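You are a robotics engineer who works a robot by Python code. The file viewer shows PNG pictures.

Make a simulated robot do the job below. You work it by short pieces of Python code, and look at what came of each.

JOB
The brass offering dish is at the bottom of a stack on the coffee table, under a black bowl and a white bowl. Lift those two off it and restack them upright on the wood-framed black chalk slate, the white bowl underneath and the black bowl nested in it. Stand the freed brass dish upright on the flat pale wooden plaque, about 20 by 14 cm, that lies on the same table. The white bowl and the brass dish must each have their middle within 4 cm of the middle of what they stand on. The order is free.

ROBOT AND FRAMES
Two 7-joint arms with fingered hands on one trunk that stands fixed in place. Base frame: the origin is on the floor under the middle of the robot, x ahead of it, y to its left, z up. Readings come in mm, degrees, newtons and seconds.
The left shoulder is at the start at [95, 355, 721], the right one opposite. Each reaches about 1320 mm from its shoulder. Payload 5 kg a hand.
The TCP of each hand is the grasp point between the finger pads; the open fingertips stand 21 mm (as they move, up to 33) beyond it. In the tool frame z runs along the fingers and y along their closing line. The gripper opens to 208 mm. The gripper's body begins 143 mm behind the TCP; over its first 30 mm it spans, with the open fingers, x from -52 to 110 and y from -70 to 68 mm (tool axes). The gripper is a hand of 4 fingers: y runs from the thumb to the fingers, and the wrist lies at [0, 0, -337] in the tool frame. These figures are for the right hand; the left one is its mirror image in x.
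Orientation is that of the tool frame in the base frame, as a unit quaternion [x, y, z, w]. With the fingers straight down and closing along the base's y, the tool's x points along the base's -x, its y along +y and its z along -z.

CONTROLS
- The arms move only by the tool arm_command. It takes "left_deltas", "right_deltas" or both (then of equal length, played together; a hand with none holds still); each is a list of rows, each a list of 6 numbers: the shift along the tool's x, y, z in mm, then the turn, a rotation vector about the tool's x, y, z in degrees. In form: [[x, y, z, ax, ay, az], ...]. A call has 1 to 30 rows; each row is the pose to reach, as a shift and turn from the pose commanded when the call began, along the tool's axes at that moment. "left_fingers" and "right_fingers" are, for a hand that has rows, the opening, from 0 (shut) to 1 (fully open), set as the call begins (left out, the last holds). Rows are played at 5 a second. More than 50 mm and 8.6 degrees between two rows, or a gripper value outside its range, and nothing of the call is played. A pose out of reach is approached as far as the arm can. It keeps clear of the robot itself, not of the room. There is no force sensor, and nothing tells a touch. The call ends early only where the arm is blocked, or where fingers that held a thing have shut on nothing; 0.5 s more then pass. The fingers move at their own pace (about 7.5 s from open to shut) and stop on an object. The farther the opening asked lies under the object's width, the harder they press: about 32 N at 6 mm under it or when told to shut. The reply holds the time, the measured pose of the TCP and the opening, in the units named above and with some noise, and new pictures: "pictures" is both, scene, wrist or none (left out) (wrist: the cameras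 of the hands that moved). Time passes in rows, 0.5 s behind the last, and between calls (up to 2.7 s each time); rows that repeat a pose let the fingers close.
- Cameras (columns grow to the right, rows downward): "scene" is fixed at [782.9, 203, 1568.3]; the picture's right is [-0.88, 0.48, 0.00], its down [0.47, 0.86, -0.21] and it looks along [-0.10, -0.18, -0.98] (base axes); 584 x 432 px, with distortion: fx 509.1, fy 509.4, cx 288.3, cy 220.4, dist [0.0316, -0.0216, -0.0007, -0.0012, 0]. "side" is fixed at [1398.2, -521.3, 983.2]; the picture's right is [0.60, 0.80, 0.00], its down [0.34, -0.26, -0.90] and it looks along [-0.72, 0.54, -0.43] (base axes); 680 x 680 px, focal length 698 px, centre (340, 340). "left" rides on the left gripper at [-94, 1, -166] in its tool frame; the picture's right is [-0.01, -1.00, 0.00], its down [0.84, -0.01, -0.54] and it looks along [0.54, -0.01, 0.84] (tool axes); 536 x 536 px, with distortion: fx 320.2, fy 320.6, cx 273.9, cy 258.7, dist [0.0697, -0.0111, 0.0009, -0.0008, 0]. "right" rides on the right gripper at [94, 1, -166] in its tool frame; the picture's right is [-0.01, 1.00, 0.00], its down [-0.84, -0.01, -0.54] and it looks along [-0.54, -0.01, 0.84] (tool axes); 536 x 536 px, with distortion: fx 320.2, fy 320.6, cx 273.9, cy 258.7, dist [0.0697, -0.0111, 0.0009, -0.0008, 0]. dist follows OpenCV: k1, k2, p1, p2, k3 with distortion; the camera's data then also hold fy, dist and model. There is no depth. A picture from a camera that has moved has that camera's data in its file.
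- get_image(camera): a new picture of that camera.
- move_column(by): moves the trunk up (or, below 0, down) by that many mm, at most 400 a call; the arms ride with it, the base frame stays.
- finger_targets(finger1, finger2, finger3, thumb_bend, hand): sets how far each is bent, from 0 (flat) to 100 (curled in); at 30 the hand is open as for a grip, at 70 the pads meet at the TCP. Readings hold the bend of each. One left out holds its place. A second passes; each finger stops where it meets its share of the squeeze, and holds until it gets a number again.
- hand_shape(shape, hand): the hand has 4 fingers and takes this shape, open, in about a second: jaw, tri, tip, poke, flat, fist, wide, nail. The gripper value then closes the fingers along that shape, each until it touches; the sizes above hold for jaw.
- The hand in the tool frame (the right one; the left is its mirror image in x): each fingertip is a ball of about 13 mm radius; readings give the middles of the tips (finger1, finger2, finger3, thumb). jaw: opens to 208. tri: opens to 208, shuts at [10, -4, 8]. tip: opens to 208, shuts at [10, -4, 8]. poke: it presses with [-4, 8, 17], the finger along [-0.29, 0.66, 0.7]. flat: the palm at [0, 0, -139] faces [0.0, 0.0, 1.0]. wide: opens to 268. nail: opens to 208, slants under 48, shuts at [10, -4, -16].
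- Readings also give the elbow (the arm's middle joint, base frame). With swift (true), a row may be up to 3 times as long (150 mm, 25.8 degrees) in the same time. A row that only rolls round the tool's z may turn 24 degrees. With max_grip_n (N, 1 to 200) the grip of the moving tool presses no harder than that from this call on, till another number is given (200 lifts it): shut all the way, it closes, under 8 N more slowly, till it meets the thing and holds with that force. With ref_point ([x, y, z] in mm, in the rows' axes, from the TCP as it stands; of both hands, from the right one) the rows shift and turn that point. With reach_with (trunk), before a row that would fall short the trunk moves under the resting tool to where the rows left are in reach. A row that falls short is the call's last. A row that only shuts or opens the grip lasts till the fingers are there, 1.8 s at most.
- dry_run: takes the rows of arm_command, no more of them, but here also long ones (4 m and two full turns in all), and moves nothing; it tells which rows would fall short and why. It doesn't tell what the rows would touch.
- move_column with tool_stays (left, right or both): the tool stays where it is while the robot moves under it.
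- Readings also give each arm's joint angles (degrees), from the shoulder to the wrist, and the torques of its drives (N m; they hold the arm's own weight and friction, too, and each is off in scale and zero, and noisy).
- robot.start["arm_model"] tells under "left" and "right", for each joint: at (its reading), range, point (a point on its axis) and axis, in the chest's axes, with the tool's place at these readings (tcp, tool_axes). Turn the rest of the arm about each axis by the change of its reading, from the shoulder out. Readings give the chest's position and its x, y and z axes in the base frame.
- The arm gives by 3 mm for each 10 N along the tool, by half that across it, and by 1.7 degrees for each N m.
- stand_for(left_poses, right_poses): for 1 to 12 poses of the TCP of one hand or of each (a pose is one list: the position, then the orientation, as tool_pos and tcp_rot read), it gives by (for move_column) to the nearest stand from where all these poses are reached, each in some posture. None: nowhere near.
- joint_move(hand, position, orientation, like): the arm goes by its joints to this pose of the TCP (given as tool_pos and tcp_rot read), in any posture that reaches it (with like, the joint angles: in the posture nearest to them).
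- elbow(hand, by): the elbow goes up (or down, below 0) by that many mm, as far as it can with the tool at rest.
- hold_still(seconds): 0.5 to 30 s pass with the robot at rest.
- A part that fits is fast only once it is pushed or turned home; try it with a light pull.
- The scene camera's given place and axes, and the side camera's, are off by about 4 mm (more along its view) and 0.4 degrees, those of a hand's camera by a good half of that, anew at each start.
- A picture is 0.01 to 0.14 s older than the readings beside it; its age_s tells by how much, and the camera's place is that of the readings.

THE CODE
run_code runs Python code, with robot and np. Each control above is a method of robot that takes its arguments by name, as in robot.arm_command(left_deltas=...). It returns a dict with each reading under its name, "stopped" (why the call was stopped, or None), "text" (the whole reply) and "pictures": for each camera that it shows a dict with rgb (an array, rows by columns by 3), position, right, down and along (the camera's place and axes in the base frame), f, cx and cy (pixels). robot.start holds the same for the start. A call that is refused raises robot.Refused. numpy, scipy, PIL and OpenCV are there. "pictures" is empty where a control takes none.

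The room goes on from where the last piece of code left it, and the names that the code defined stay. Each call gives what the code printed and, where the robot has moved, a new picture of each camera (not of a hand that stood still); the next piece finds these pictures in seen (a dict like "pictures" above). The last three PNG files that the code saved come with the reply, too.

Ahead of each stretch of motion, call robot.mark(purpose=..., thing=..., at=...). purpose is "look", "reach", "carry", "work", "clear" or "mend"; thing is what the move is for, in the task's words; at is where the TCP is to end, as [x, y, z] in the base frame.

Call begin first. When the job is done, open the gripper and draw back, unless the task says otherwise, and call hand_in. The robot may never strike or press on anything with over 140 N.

Request:
begin()

```text
The code runs in /workdir/runs/start0.
t: 0.0
left_tool_pos: [816.4, 407.4, 784.3]
left_tcp_rot: [-0.001, 1.0, -0.001, 0.0]
left_opening: 208.0
left_shape: jaw
left_bend: [30.0, 30.0, 30.0, 30.0]
left_fingertips: [[-28.9, 117.1, 7.8], [29.4, 116.8, 7.4], [28.6, -116.7, 7.2], [-28.6, -116.9, 7.6]]
left_joint angles: [134.3, 39.1, -86.1, 74.4, -74.3, 115.2, -50.4]
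left_joint torques: [56.36, -9.33, 25.04, -4.21, 0.52, -0.75, -0.11]
left_elbow: [468.5, 647.3, 911.9]
right_tool_pos: [851.4, -385.8, 729.9]
right_tcp_rot: [0.001, 1.0, -0.001, -0.001]
right_opening: 208.0
right_shape: jaw
right_bend: [30.0, 30.0, 30.0, 30.0]
right_fingertips: [[28.7, 115.6, 8.9], [-29.8, 115.7, 8.7], [-28.8, -115.8, 9.0], [29.1, -116.7, 7.8]]
right_joint angles: [125.7, 36.4, -78.7, 73.0, -81.6, 115.2, 129.9]
right_joint torques: [80.61, -9.18, 23.07, 1.23, -0.4, 0.5, -0.44]
right_elbow: [503.8, -629.6, 861.3]
trunk travel left (down, up): [-104.0, 517.0]
chest position: [76.4, 0.7, 726.8]
chest axes: [[0.9535, 0.0, -0.3013], [0.0, 1.0, 0.0], [0.3013, 0.0, 0.9535]]
at 0 s; pictures: scene, right, left, side
```

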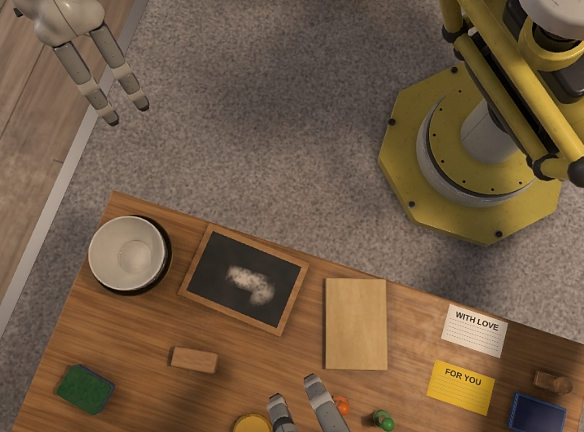

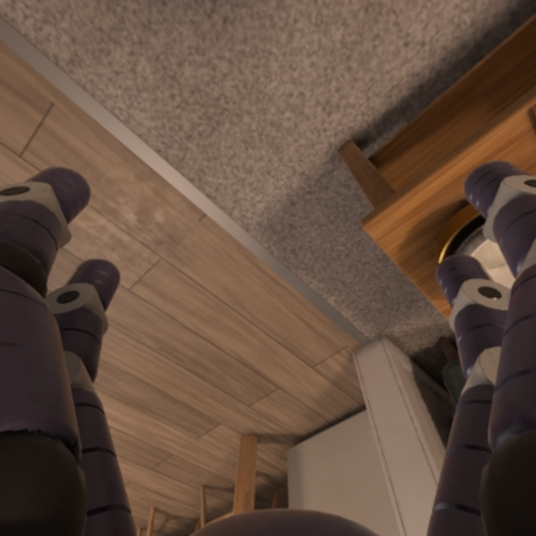

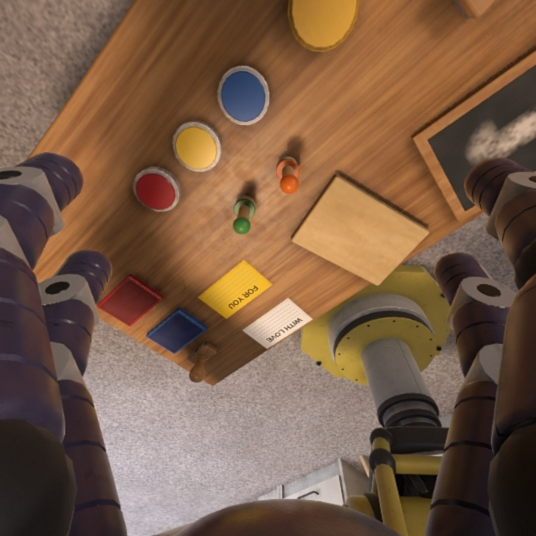

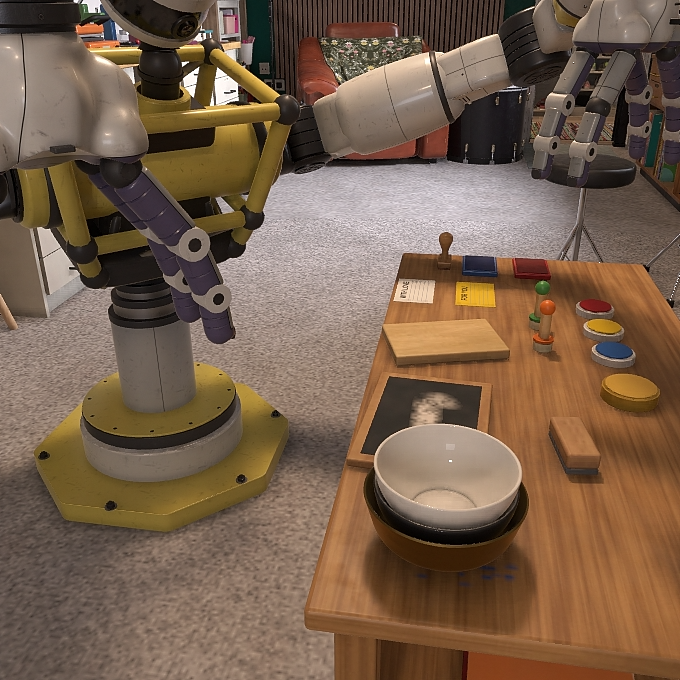

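```python
import cv2, json
from PIL import Image
S=robot.start
print(S.keys())
for k,p in S['pictures'].items():
    print(k,{a:(b if a!='rgb' else b.shape) for a,b in p.items()})
print(json.dumps(S['arm_model'],default=str))
P0=S['pictures']
def crop(img,x0,y0,x1,y1,s,name):
    c=img[y0:y1,x0:x1]
    c=cv2.resize(c,None,fx=s,fy=s,interpolation=cv2.INTER_CUBIC)
    Image.fromarray(c).save(name)
crop(P0['side']['rgb'],330,390,570,620,4,'a.png')
crop(P0['scene']['rgb'],70,190,200,320,8,'b.png')
crop(P0['scene']['rgb'],160,200,420,400,4,'c.png')
```

```text
dict_keys(['stopped', 'text', 't', 'left_tool_pos', 'left_tcp_rot', 'left_opening', 'left_shape', 'left_bend', 'left_fingertips', 'left_joint angles', 'left_joint torques', 'left_elbow', 'right_tool_pos', 'right_tcp_rot', 'right_opening', 'right_shape', 'right_bend', 'right_fingertips', 'right_joint angles', 'right_joint torques', 'right_elbow', 'trunk travel left (down, up)', 'chest position', 'chest axes', 'pictures', 'arm_model'])
scene {'position': array([ 782.9,  203. , 1568.3]), 'right': array([-0.878 ,  0.4787,  0.    ]), 'down': array([ 0.468 ,  0.8584, -0.2098]), 'along': array([-0.1004, -0.1842, -0.9777]), 'f': 509.1, 'cx': 288.3, 'cy': 220.4, 'fy': 509.4, 'dist': array([ 0.0316, -0.0216, -0.0007, -0.0012,  0.    ]), 'model': 'radial', 'age_s': 0.107, 'rgb': (432, 584, 3)}
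right {'position': array([ 756.1, -382.1,  898.6]), 'right': array([ 1.530e-02,  9.999e-01, -5.000e-04]), 'down': array([ 0.842 , -0.0126,  0.5394]), 'along': array([ 0.5393, -0.0087, -0.8421]), 'f': 320.2, 'cx': 273.9, 'cy': 258.7, 'fy': 320.6, 'dist': array([ 0.0697, -0.0111,  0.0009, -0.0008,  0.    ]), 'model': 'radial', 'age_s': 0.035, 'rgb': (536, 536, 3)}
left {'position': array([908.1, 408.8, 951. ]), 'right': array([ 0.0148, -0.9999,  0.0013]), 'down': array([-0.8431, -0.0118,  0.5377]), 'along': array([-0.5376, -0.009 , -0.8432]), 'f': 320.2, 'cx': 273.9, 'cy': 258.7, 'fy': 320.6, 'dist': array([ 0.0697, -0.0111,  0.0009, -0.0008,  0.    ]), 'model': 'radial', 'age_s': 0.04, 'rgb': (536, 536, 3)}
side {'position': array([1398.2, -521.3,  983.2]), 'right': array([0.6021, 0.7984, 0.    ]), 'down': array([ 0.3441, -0.2595, -0.9024]), 'along': array([-0.7205,  0.5433, -0.4309]), 'f': 697.9, 'cx': 340.0, 'cy': 340.0, 'age_s': 0.064, 'rgb': (680, 680, 3)}
{"left": {"at": [134.34, 39.07, -86.14, 74.39, -74.31, 115.16, -50.44], "range": [[-66.0, 170.0], [-23.0, 147.0], [-147.0, 147.0], [2.0, 144.0], [-164.0, 164.0], [-115.0, 115.0], [-172.0, 172.0]], "point": [[20.0, 268.6, 0.0], [20.0, 355.3, 0.0], [104.9, 451.7, 83.0], [317.9, 647.7, 294.7], [414.7, 591.3, 401.9], [586.5, 406.9, 598.8], [603.1, 406.9, 546.4]], "axis": [[0.0, -1.0, 0.0], [-0.6989, 0.0, 0.7152], [-0.5553, -0.6303, -0.5426], [0.7277, -0.0523, -0.6839], [-0.5372, 0.5764, -0.6157], [0.6073, 0.771, 0.1918], [-0.3013, 0.0001, 0.9535]], "slides": [false, false, false, false, false, false, false], "tcp": [688.1, 406.8, 277.4], "tool_axes": [[-0.9535, 0.0, -0.3013], [0.0, 1.0, -0.0001], [0.3013, -0.0001, -0.9535]]}, "right": {"at": [125.71, 36.43, -78.69, 73.0, -81.58, 115.16, 129.94], "range": [[-66.0, 170.0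], [-23.0, 147.0], [-147.0, 147.0], [2.0, 144.0], [-164.0, 164.0], [-115.0, 115.0], [-172.0, 172.0]], "point": [[20.0, -268.6, 0.0], [20.0, -355.3, 0.0], [119.9, -446.1, 71.8], [366.3, -628.6, 257.9], [465.9, -570.8, 361.7], [636.6, -385.0, 558.3], [653.2, -385.0, 505.8]], "axis": [[0.0, -1.0, 0.0], [0.5837, 0.0, -0.812], [0.6533, -0.5938, 0.4697], [-0.6669, -0.1578, 0.7282], [0.5336, 0.581, 0.6146], [-0.6121, 0.7668, -0.1934], [0.3013, 0.0001, -0.9535]], "slides": [false, false, false, false, false, false, false], "tcp": [738.2, -384.9, 236.8], "tool_axes": [[-0.9535, 0.0001, -0.3013], [0.0, 1.0, 0.0001], [0.3013, 0.0001, -0.9535]]}}
at 0 s; pictures: a.png, b.png, c.png
```

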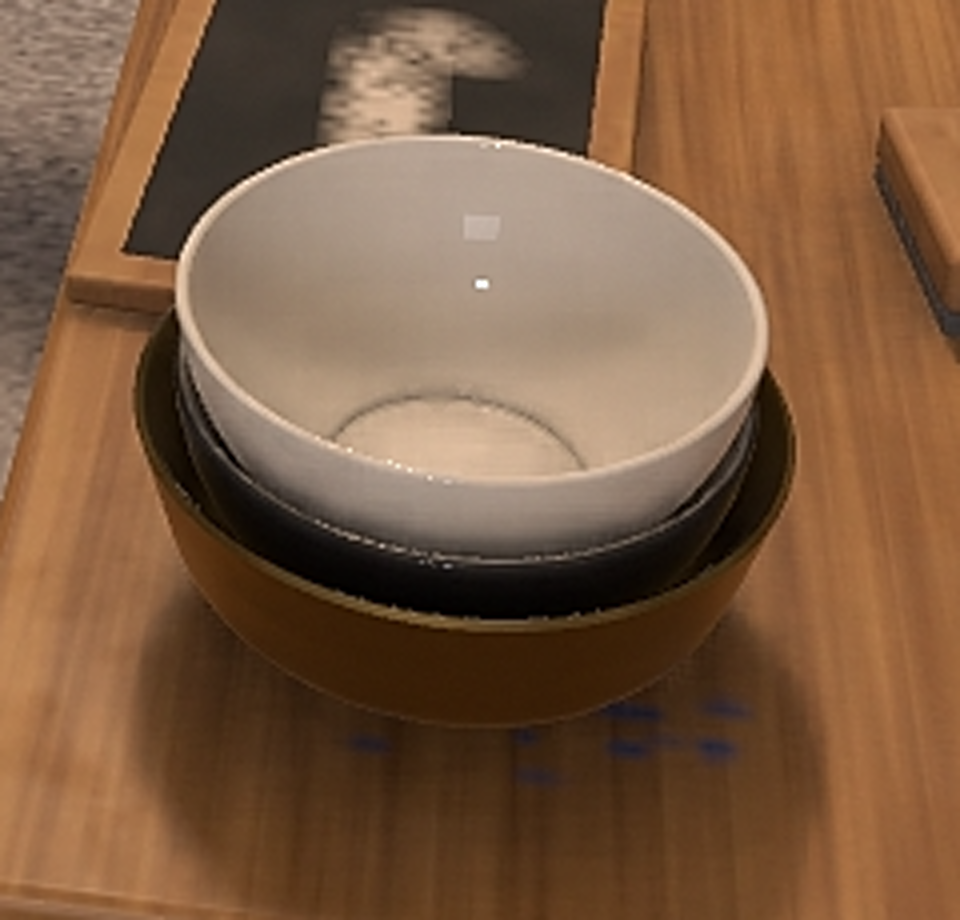

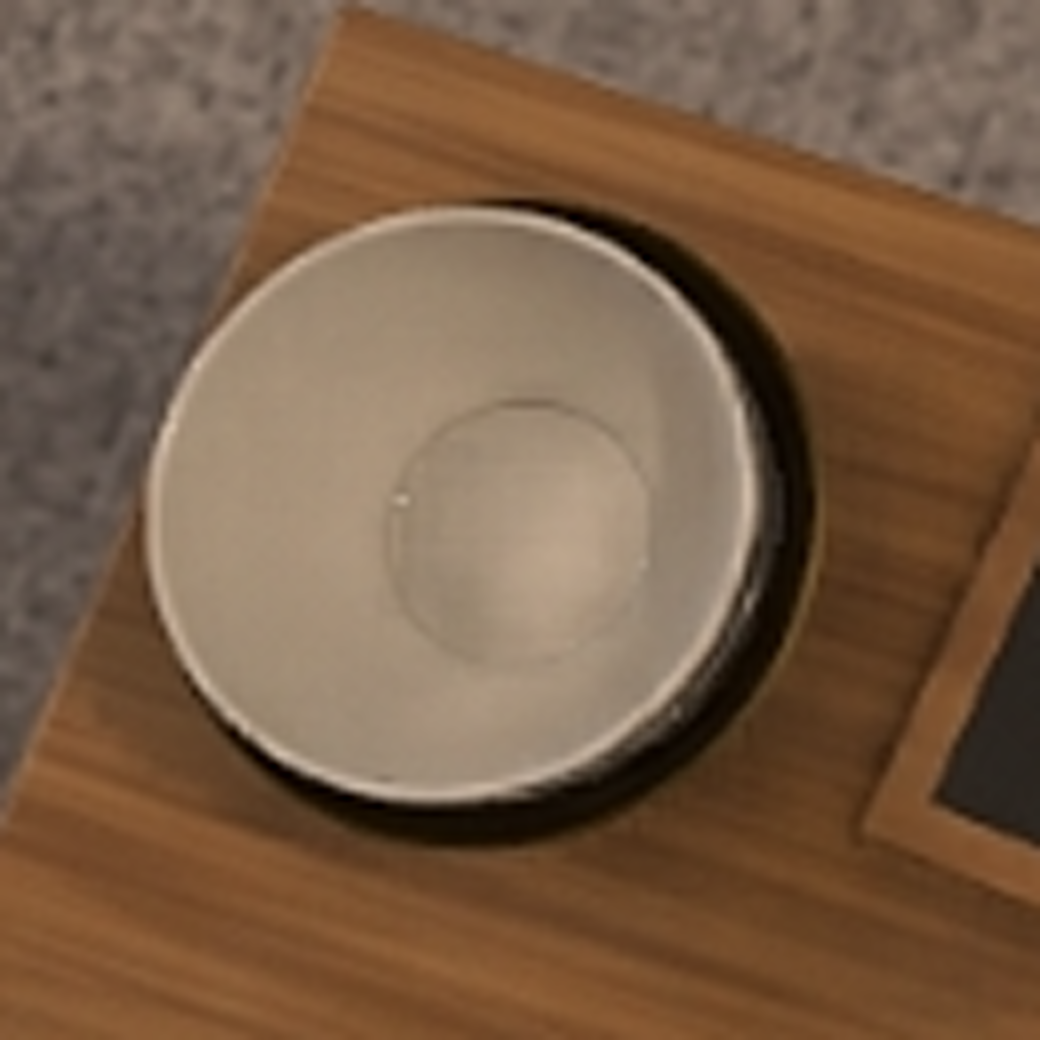

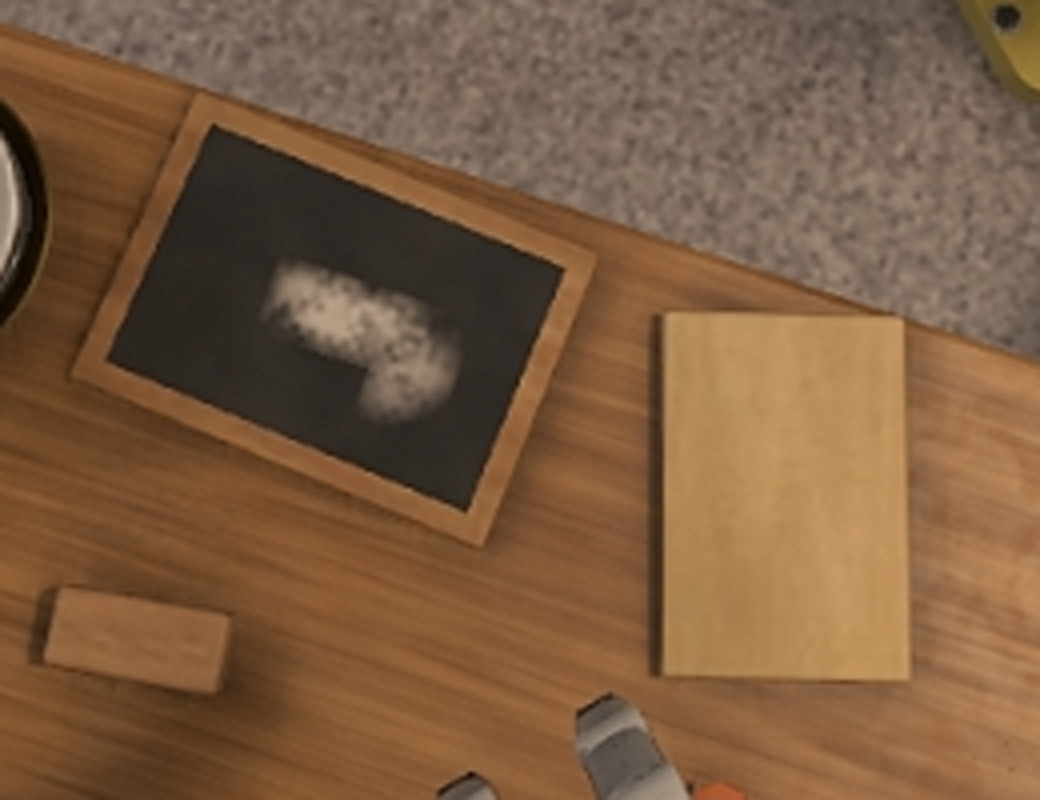

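```python
def camK(p):
    return np.array([[p['f'],0,p['cx']],[0,p.get('fy',p['f']),p['cy']],[0,0,1.]]), np.array(p.get('dist',np.zeros(5)),float)
def camR(p):
    R=np.array([p['right'],p['down'],p['along']],float)
    u,s,vt=np.linalg.svd(R); return u@vt
def proj(p,X):
    X=np.atleast_2d(np.array(X,float)); K,d=camK(p)
    Xc=(X-p['position'])@camR(p).T
    uv,_=cv2.projectPoints(Xc.reshape(-1,1,3),np.zeros(3),np.zeros(3),K,d)
    return uv.reshape(-1,2)
def ray(p,uv):
    K,d=camK(p)
    n=cv2.undistortPoints(np.array(uv,float).reshape(-1,1,2),K,d).reshape(-1,2)
    v=np.c_[n,np.ones(len(n))]@camR(p)
    return v/np.linalg.norm(v,axis=1,keepdims=True)
def onz(p,uv,z):
    v=ray(p,uv); t=(z-p['position'][2])/v[:,2]
    return p['position']+v*t[:,None]
def tri(obs):
    A=np.zeros((3,3));b=np.zeros(3);L=[]
    for p,uv in obs:
        v=ray(p,[uv])[0];M=np.eye(3)-np.outer(v,v);A+=M;b+=M@p['position'];L.append((M,p['position']))
    X=np.linalg.solve(A,b)
    return X,[np.linalg.norm(M@(X-c)) for M,c in L]
np.set_printoptions(precision=1,suppress=True)
crop(P0['side']['rgb'],330,300,540,480,5,'a.png')
crop(P0['left']['rgb'],276,30,536,300,4,'b.png')
crop(P0['right']['rgb'],336,100,536,350,4,'c.png')
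```

```text
at 0 s; pictures: a.png, b.png, c.png
```

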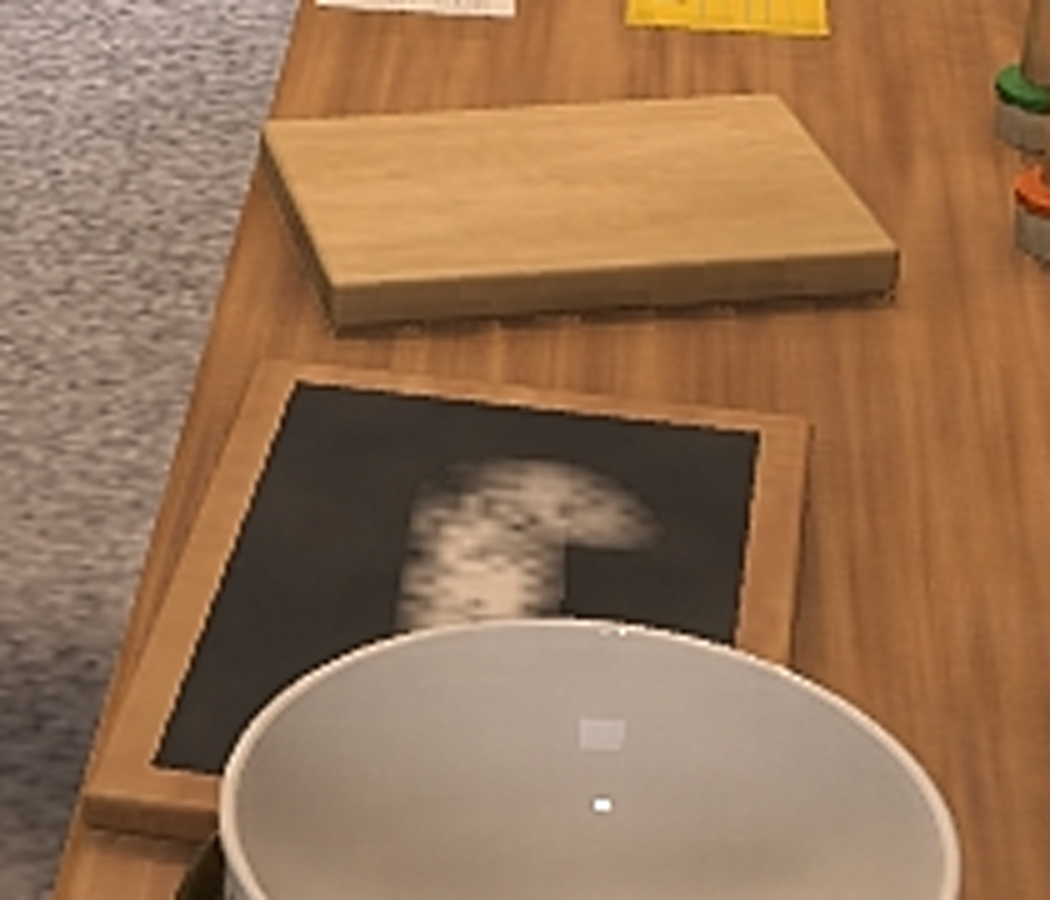

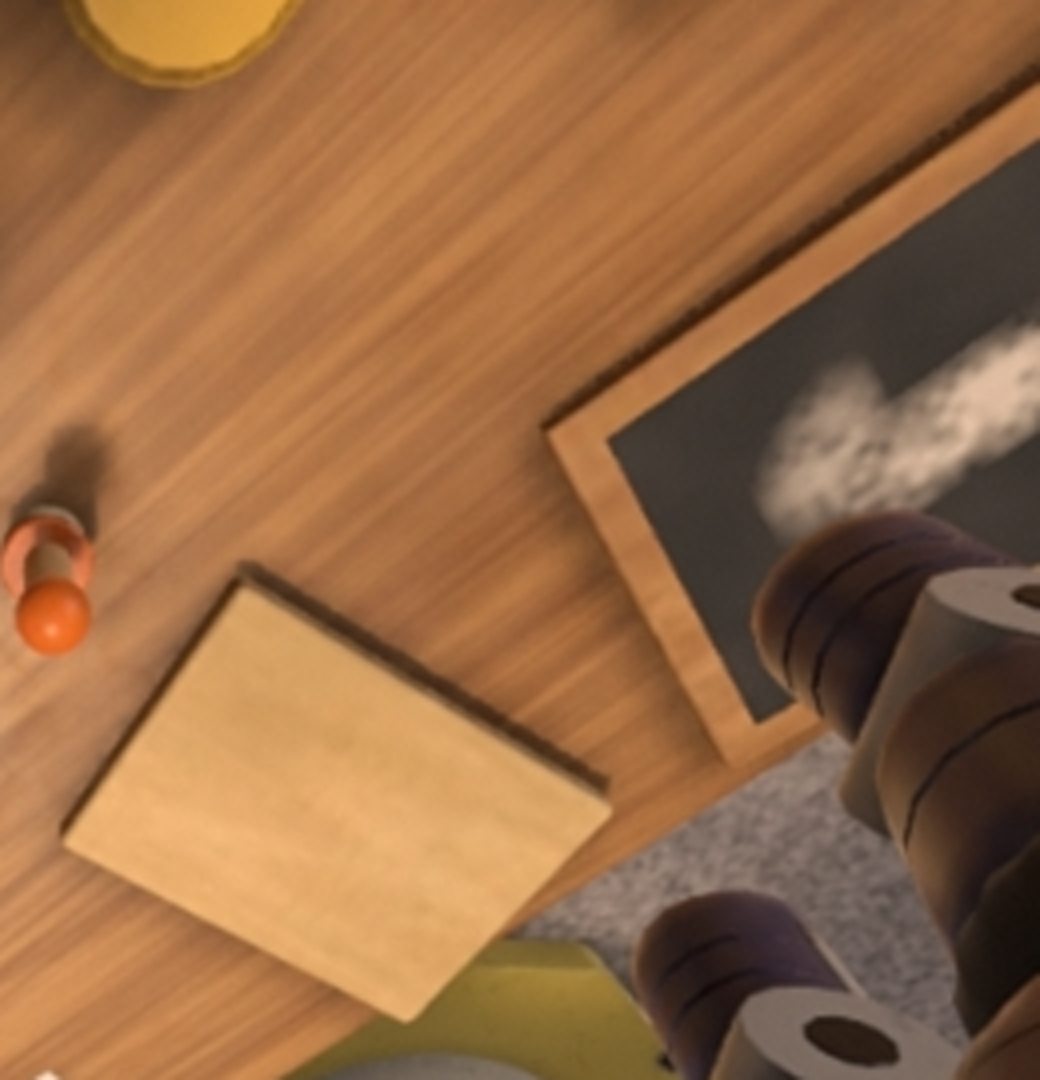

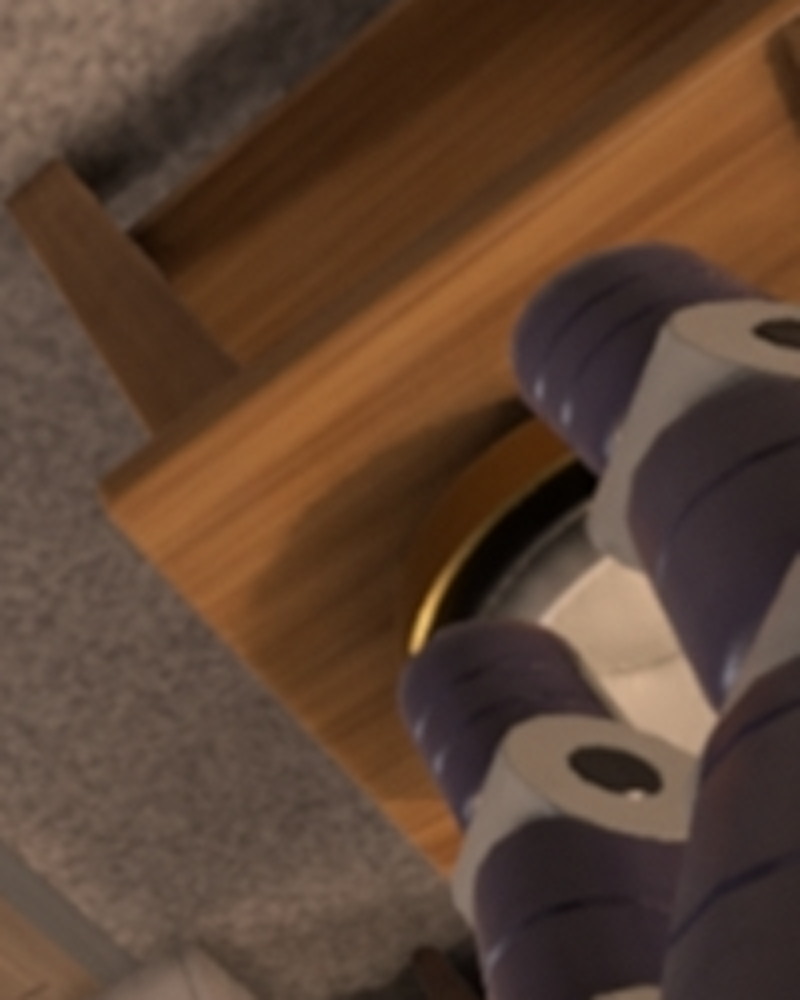

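```python
sc,sd,lf,rt=P0['scene'],P0['side'],P0['left'],P0['right']
fs=lambda u,v:(160+u/4,200+v/4)
fd=lambda u,v:(330+u/5,300+v/5)
fl=lambda u,v:(276+u/4,30+v/4)
fr=lambda u,v:(336+u/4,100+v/4)
pts={
'plA':[(sc,fs(665,313)),(sd,fd(333,287)),(lf,fl(612,810))],
'plB':[(sc,fs(904,317)),(sd,fd(264,123)),(lf,fl(407,1022))],
'plC':[(sc,fs(911,680)),(sd,fd(775,94)),(lf,fl(63,842))],
'plD':[(sc,fs(664,676)),(sd,fd(898,250)),(lf,fl(245,583))],
'slA':[(sc,fs(213,123)),(sd,fd(153,767))],
'slB':[(sc,fs(566,270)),(sd,fd(298,380)),(lf,fl(756,724))],
'slC':[(sc,fs(467,513)),(sd,fd(761,433)),(lf,fl(608,440))],
'tab':[(sc,(70+342/8,190+5/8)),(sd,(306,617)),(rt,fr(106,503))],
}
X={}
for k,o in pts.items():
    X[k],r=tri(o);print(k,X[k],np.array(r))
    if len(o)==3:
        print('    ',tri(o[:2])[0],tri(o[1:])[0],tri([o[0],o[2]])[0])
print(np.linalg.norm(X['plA']-X['plB']),np.linalg.norm(X['plC']-X['plB']))
print(onz(sc,[fs(106,360)],X['slA'][2]))
```

```text
plA [660.3 148.3 477.8] [0.9 0.7 1.1]
     [660.5 147.7 478.9] [660.3 149.  477.8] [659.6 147.4 474.4]
plB [550.3 211.5 478.6] [1.5 0.9 1.1]
     [550.3 211.  479.5] [551.1 212.1 478.9] [548.3 210.4 474.4]
plC [642.7 372.9 479.1] [1.7 0.8 1.7]
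     [642.7 371.7 480.4] [643.1 373.8 479.3] [640.7 373.  472.5]
plD [753.5 310.2 479.3] [1.6 1.  2. ]
     [752.9 309.3 480.4] [754.1 310.8 479.6] [752.3 309.7 470.6]
slA [826.8 -60.  474.4] [1.8 1.8]
slB [696.5 102.3 474.8] [1.4 0.7 1.6]
     [695.8 102.2 475.4] [697.4 102.6 475.1] [695.6 100.8 470.6]
slC [803.9 189.7 475.2] [1.7 0.8 1.2]
     [803.5 189.4 475.8] [804.6 190.4 475.5] [803.2 188.3 469.6]
tab [ 983.9 -252.4  454.5] [3.9 2.8 3.2]
     [ 985.1 -254.2  454.7] [ 984.1 -249.3  450.6] [ 980.2 -252.4  462.3]
126.88580485473162 186.01102034932583
[[933.5  26.2 474.4]]
at 0 s; pictures: none, as the robot has not moved
```

```python
from scipy.optimize import least_squares
imgs={'side':[], 'scene':[]}
for i in range(4):
    for c in imgs:
        r=robot.get_image(camera=c); imgs[c].append(r['pictures'][c]['rgb'].astype(float))
av={c:np.mean(imgs[c],0) for c in imgs}
print(r['t'] if 't' in r else r['text'])
def gam(im,g=0.5): return (255*(np.clip(im,0,255)/255.)**g).astype(np.uint8)
crop(gam(av['side']),350,410,540,590,6,'a.png')
crop(gam(av['scene']),80,205,180,305,10,'b.png')
```

```text
taken
at 0 s; pictures: a.png, b.png
```

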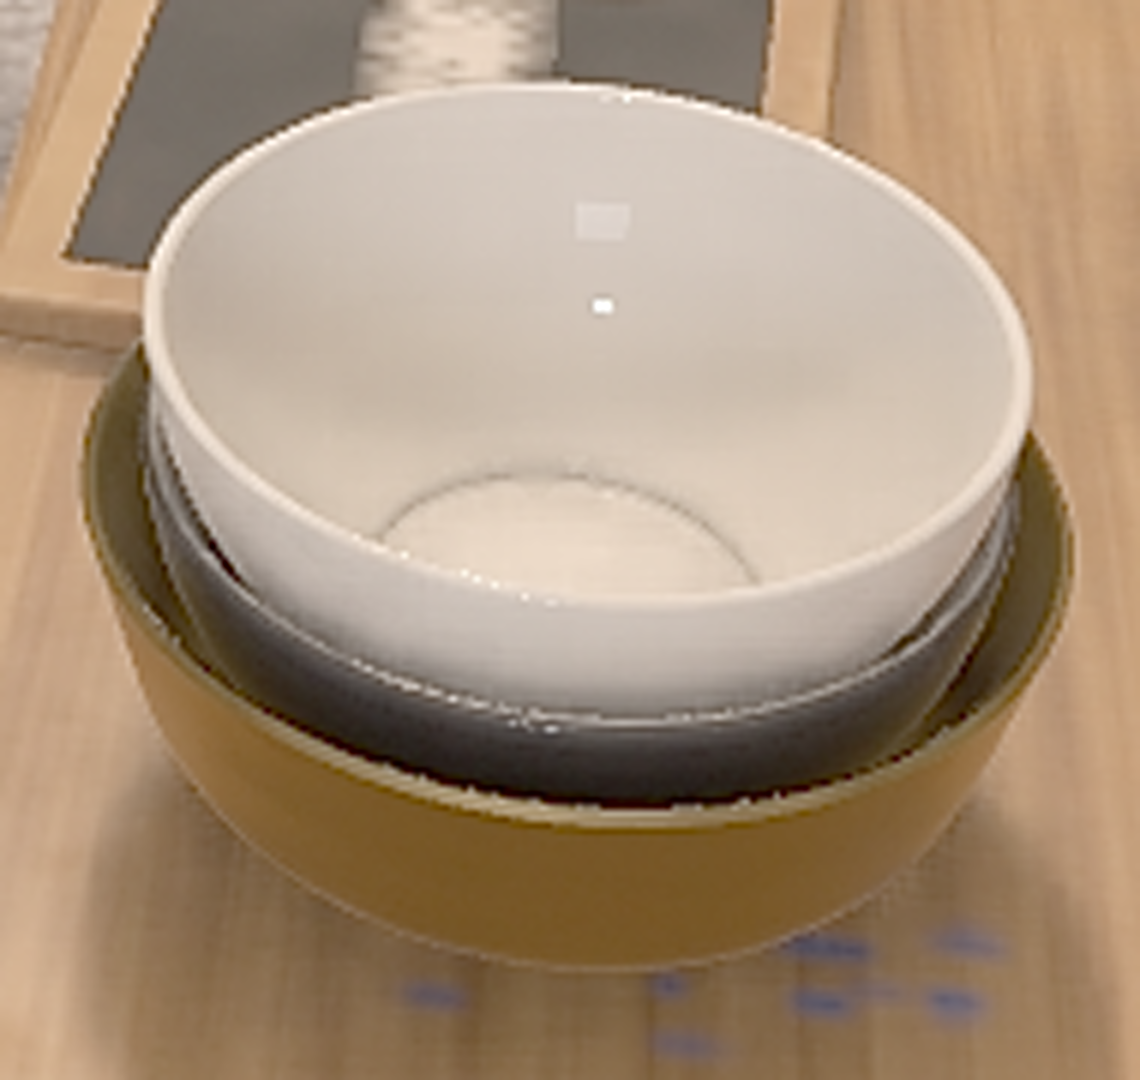

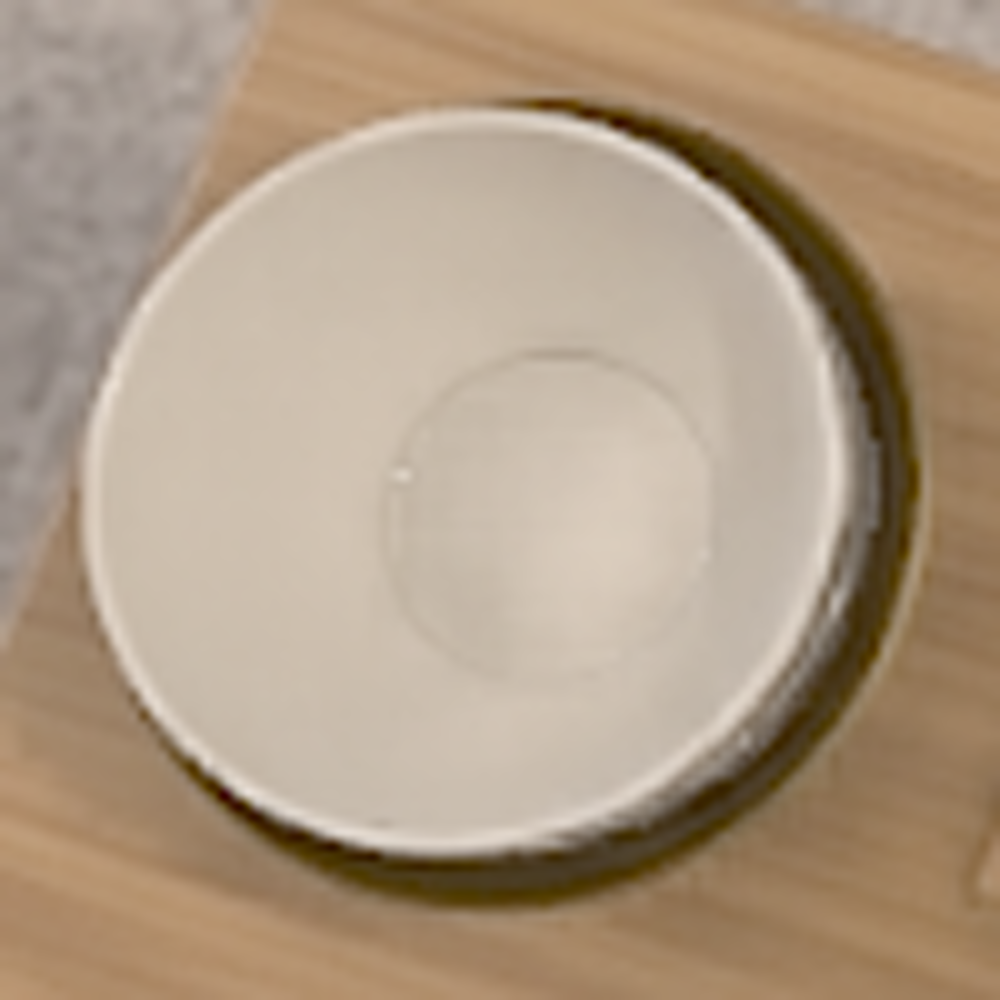

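```python
gd=lambda L:[(350+u/6,410+v/6) for u,v in L]
gs=lambda L:[(80+u/10,205+v/10) for u,v in L]
def fitc(obs,x0):
    def res(x):
        out=[]
        for p,uv in obs:
            Q=onz(p,uv,x[2]); out+=list(np.hypot(Q[:,0]-x[0],Q[:,1]-x[1])-x[3])
        return np.array(out)
    s=least_squares(res,x0); return s.x,np.std(s.fun)
white=[(sd,gd([(143,312),(165,228),(240,152),(350,102),(520,81),(700,101),(830,146),(950,230),(1010,305),(1033,385),(1005,478),(930,547),(800,594),(660,607),(500,592),(350,545),(230,472),(165,390)])),
       (sc,gs([(80,490),(108,370),(180,248),(300,148),(480,104),(600,120),(720,186),(810,300),(850,470),(822,610),(740,735),(600,826),(440,856),(300,830),(180,745),(105,620)]))]
black=[(sd,gd([(146,470),(180,540),(250,608),(350,667),(450,705),(550,724),(650,729),(750,719),(850,690),(940,635),(1000,560),(1020,500)])),
       (sc,gs([(880,450),(878,520),(855,620),(800,715),(730,785),(650,832)]))]
brass=[(sd,gd([(82,470),(100,395),(140,342),(100,565),(170,662),(300,750),(450,806),(620,829),(780,815),(900,775),(1010,690),(1062,605),(1076,540),(1060,470)])),
       (sc,gs([(560,95),(700,127),(820,220),(900,345),(932,490),(905,650),(830,775),(700,872),(520,912),(380,893),(250,830)]))]
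wbot=[(sd,gd([(385,537),(430,497),(490,477),(550,472),(620,484),(690,516),(735,552),(758,582)])),
      (sc,gs([(385,520),(410,430),(480,370),(560,352),(640,376),(700,440),(712,520),(690,590),(620,665),(540,682),(460,660),(405,595)]))]
C={}
for n,o in [('white',white),('black',black),('brass',brass),('wbot',wbot)]:
    C[n],e=fitc(o,[990,-100,550,80]);print(n,C[n],round(e,2))
def circ(c,n=90):
    a=np.linspace(0,2*np.pi,n); return np.c_[c[0]+c[3]*np.cos(a),c[1]+c[3]*np.sin(a),np.full(n,c[2])]
def over(p,img,box,s,curves,name):
    x0,y0,x1,y1=box
    c=cv2.resize(np.ascontiguousarray(img[y0:y1,x0:x1]),None,fx=s,fy=s,interpolation=cv2.INTER_CUBIC)
    cols=[(255,0,0),(0,255,0),(0,128,255),(255,0,255),(255,255,0),(0,255,255)]
    for i,Q in enumerate(curves):
        uv=(proj(p,Q)-[x0,y0])*s
        for u in uv:
            if abs(u).max()<1e4: cv2.circle(c,(int(u[0]),int(u[1])),2,cols[i%6],-1)
    Image.fromarray(c).save(name)
cs=[circ(C[n]) for n in C]
over(sd,gam(av['side']),(350,410,540,590),6,cs,'a.png')
over(sc,gam(av['scene']),(80,205,180,305),10,cs,'b.png')
over(rt,gam(rt['rgb']),(386,150,536,330),6,cs,'c.png')
# table height from flat cards
print(tri([(sc,(437.5,360.5)),(sd,(455.5,305.5))]))
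print(tri([(sc,(427,395.5)),(sd,fd(828,37)),(lf,(245,260))]))
```

```text
white [993.5 -81.4 563.2  75.2] 1.3
black [993.3 -79.8 538.4  74.8] 0.58
brass [993.6 -81.  528.   84.5] 1.63
wbot [987.9 -73.7 537.7  34.2] 7.79
(array([538.4, 406.9, 462.3]), [np.float64(0.2927230845516026), np.float64(0.29272308455151436)])
(array([595.4, 455.4, 465.4]), [np.float64(0.5030678252525383), np.float64(0.5431594277072679), np.float64(0.3919831524074989)])
at 0 s; pictures: a.png, b.png, c.png
```

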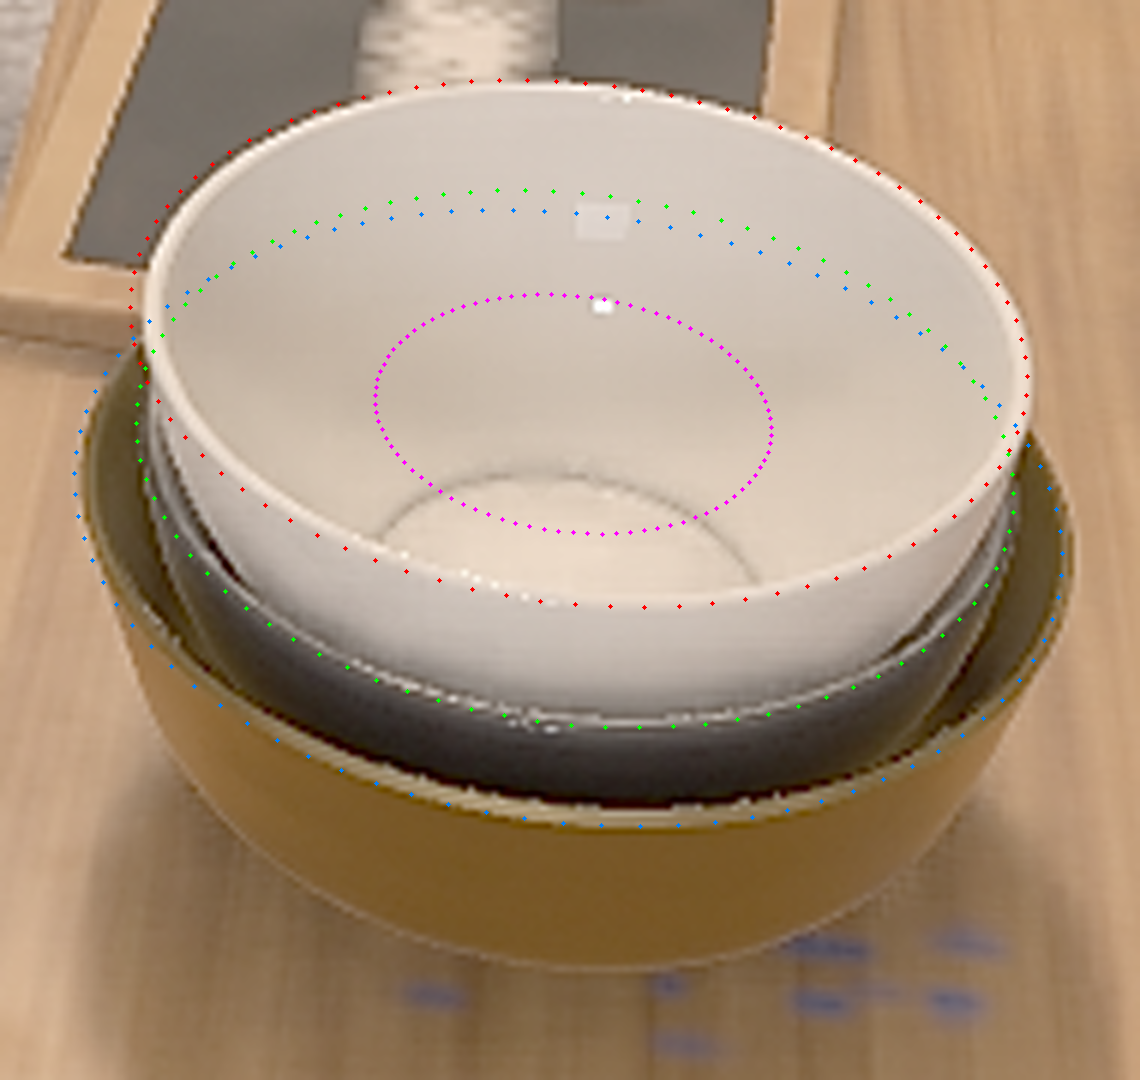

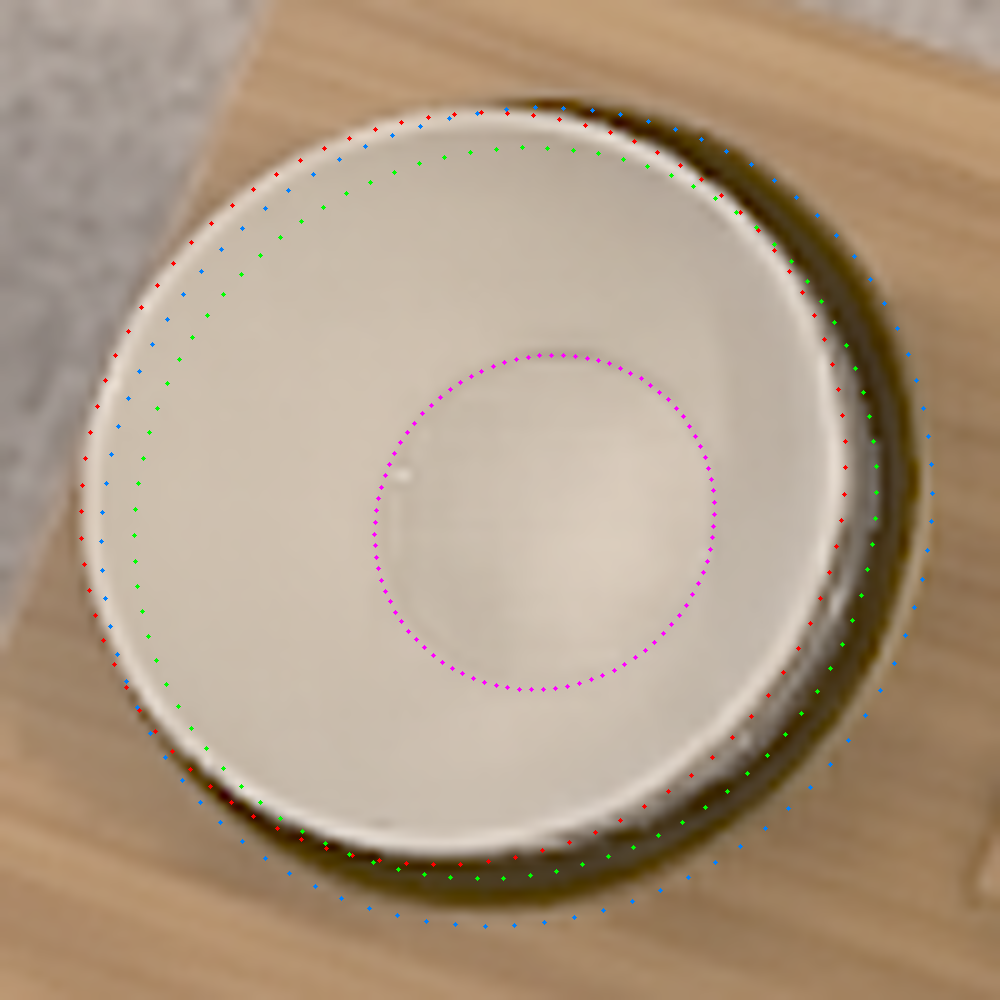

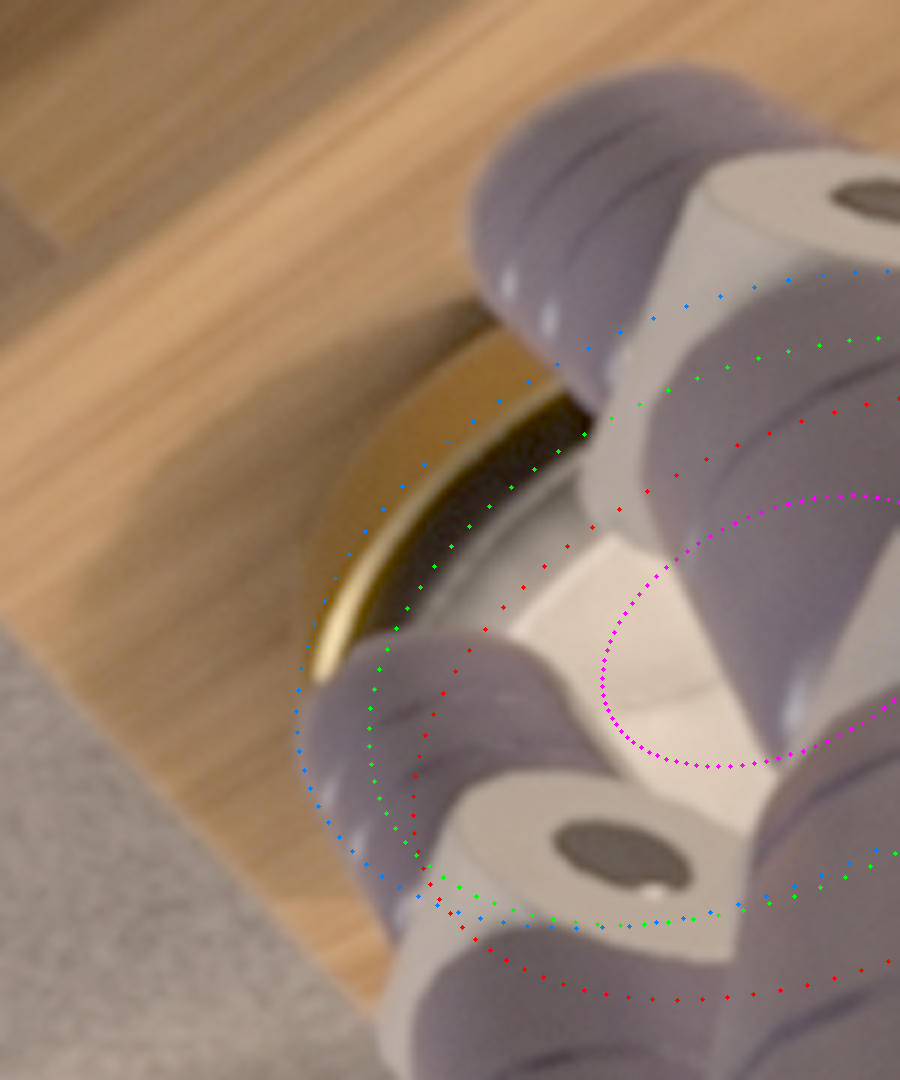

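```python
from scipy.spatial.transform import Rotation as Rot
C['wbot'],e=fitc(wbot,[993,-80,500,36]);print(C['wbot'],e)
Rdown=Rot.from_quat([0,1,0,0])
def Ryaw(y): return Rot.from_euler('z',y,degrees=True)*Rdown
cmd={'p':np.array(S['right_tool_pos'],float),'R':Rot.from_quat(S['right_tcp_rot'])}
def rows(poses):
    Ri=cmd['R'].inv()
    return [list(map(float,np.r_[Ri.apply(np.array(p,float)-cmd['p']),(Ri*R).as_rotvec(degrees=True)])) for p,R in poses]
slate=(X['slA']+X['slC'])/2; plaque=(X['plA']+X['plB']+X['plC']+X['plD'])/4
print(slate,plaque)
for y0 in (0,-25):
    ps=[((994,-80,630),Ryaw(y0)),((994,-80,570),Ryaw(y0)),((994,-80,660),Ryaw(y0)),((815,65,660),Ryaw(y0+20)),((815,65,550),Ryaw(y0+20)),((815,65,640),Ryaw(y0+20)),((994,-80,640),Ryaw(y0)),((994,-80,530),Ryaw(y0)),((994,-80,670),Ryaw(y0)),((815,65,670),Ryaw(y0+20)),((652,261,660),Ryaw(y0+45)),((652,261,550),Ryaw(y0+45))]
    print(robot.dry_run(right_deltas=rows(ps))['text'])
    print(robot.stand_for(right_poses=[list(map(float,p))+list(map(float,R.as_quat())) for p,R in ps])['text'])
crop(gam(av['side'],0.7),110,190,270,360,6,'a.png')
crop(gam(av['side'],0.7),510,40,680,200,6,'b.png')
crop(gam(av['scene'],0.7),50,20,170,140,8,'c.png')
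```

```text
[994.1 -82.1 505.4  34.5] 1.382521890781342
[815.4  64.9 474.8] [651.7 260.7 478.7]
right hand would fall short: row 11, 12 (row 11: the arm would meet the robot's body; short by 31.0 mm and 3.0 degrees; another posture of the arm reaches the last pose; with reach_with the robot looks for a place from which the rows are in reach)
right fingertips at the last pose, as now bent (base frame): [[549.0, 323.0, 542.0], [590.0, 364.0, 542.0], [754.0, 201.0, 542.0], [714.0, 159.0, 543.0]]
by: None
right hand would fall short: row 11, 12 (row 11: the arm would meet the robot's body; short by 31.0 mm and 3.0 degrees; another posture of the arm reaches the last pose; with reach_with the robot looks for a place from which the rows are in reach)
right fingertips at the last pose, as now bent (base frame): [[584.0, 361.0, 542.0], [639.0, 381.0, 542.0], [718.0, 163.0, 542.0], [664.0, 142.0, 543.0]]
by: None
at 0 s; pictures: scene, side, a.png, b.png, c.png
```

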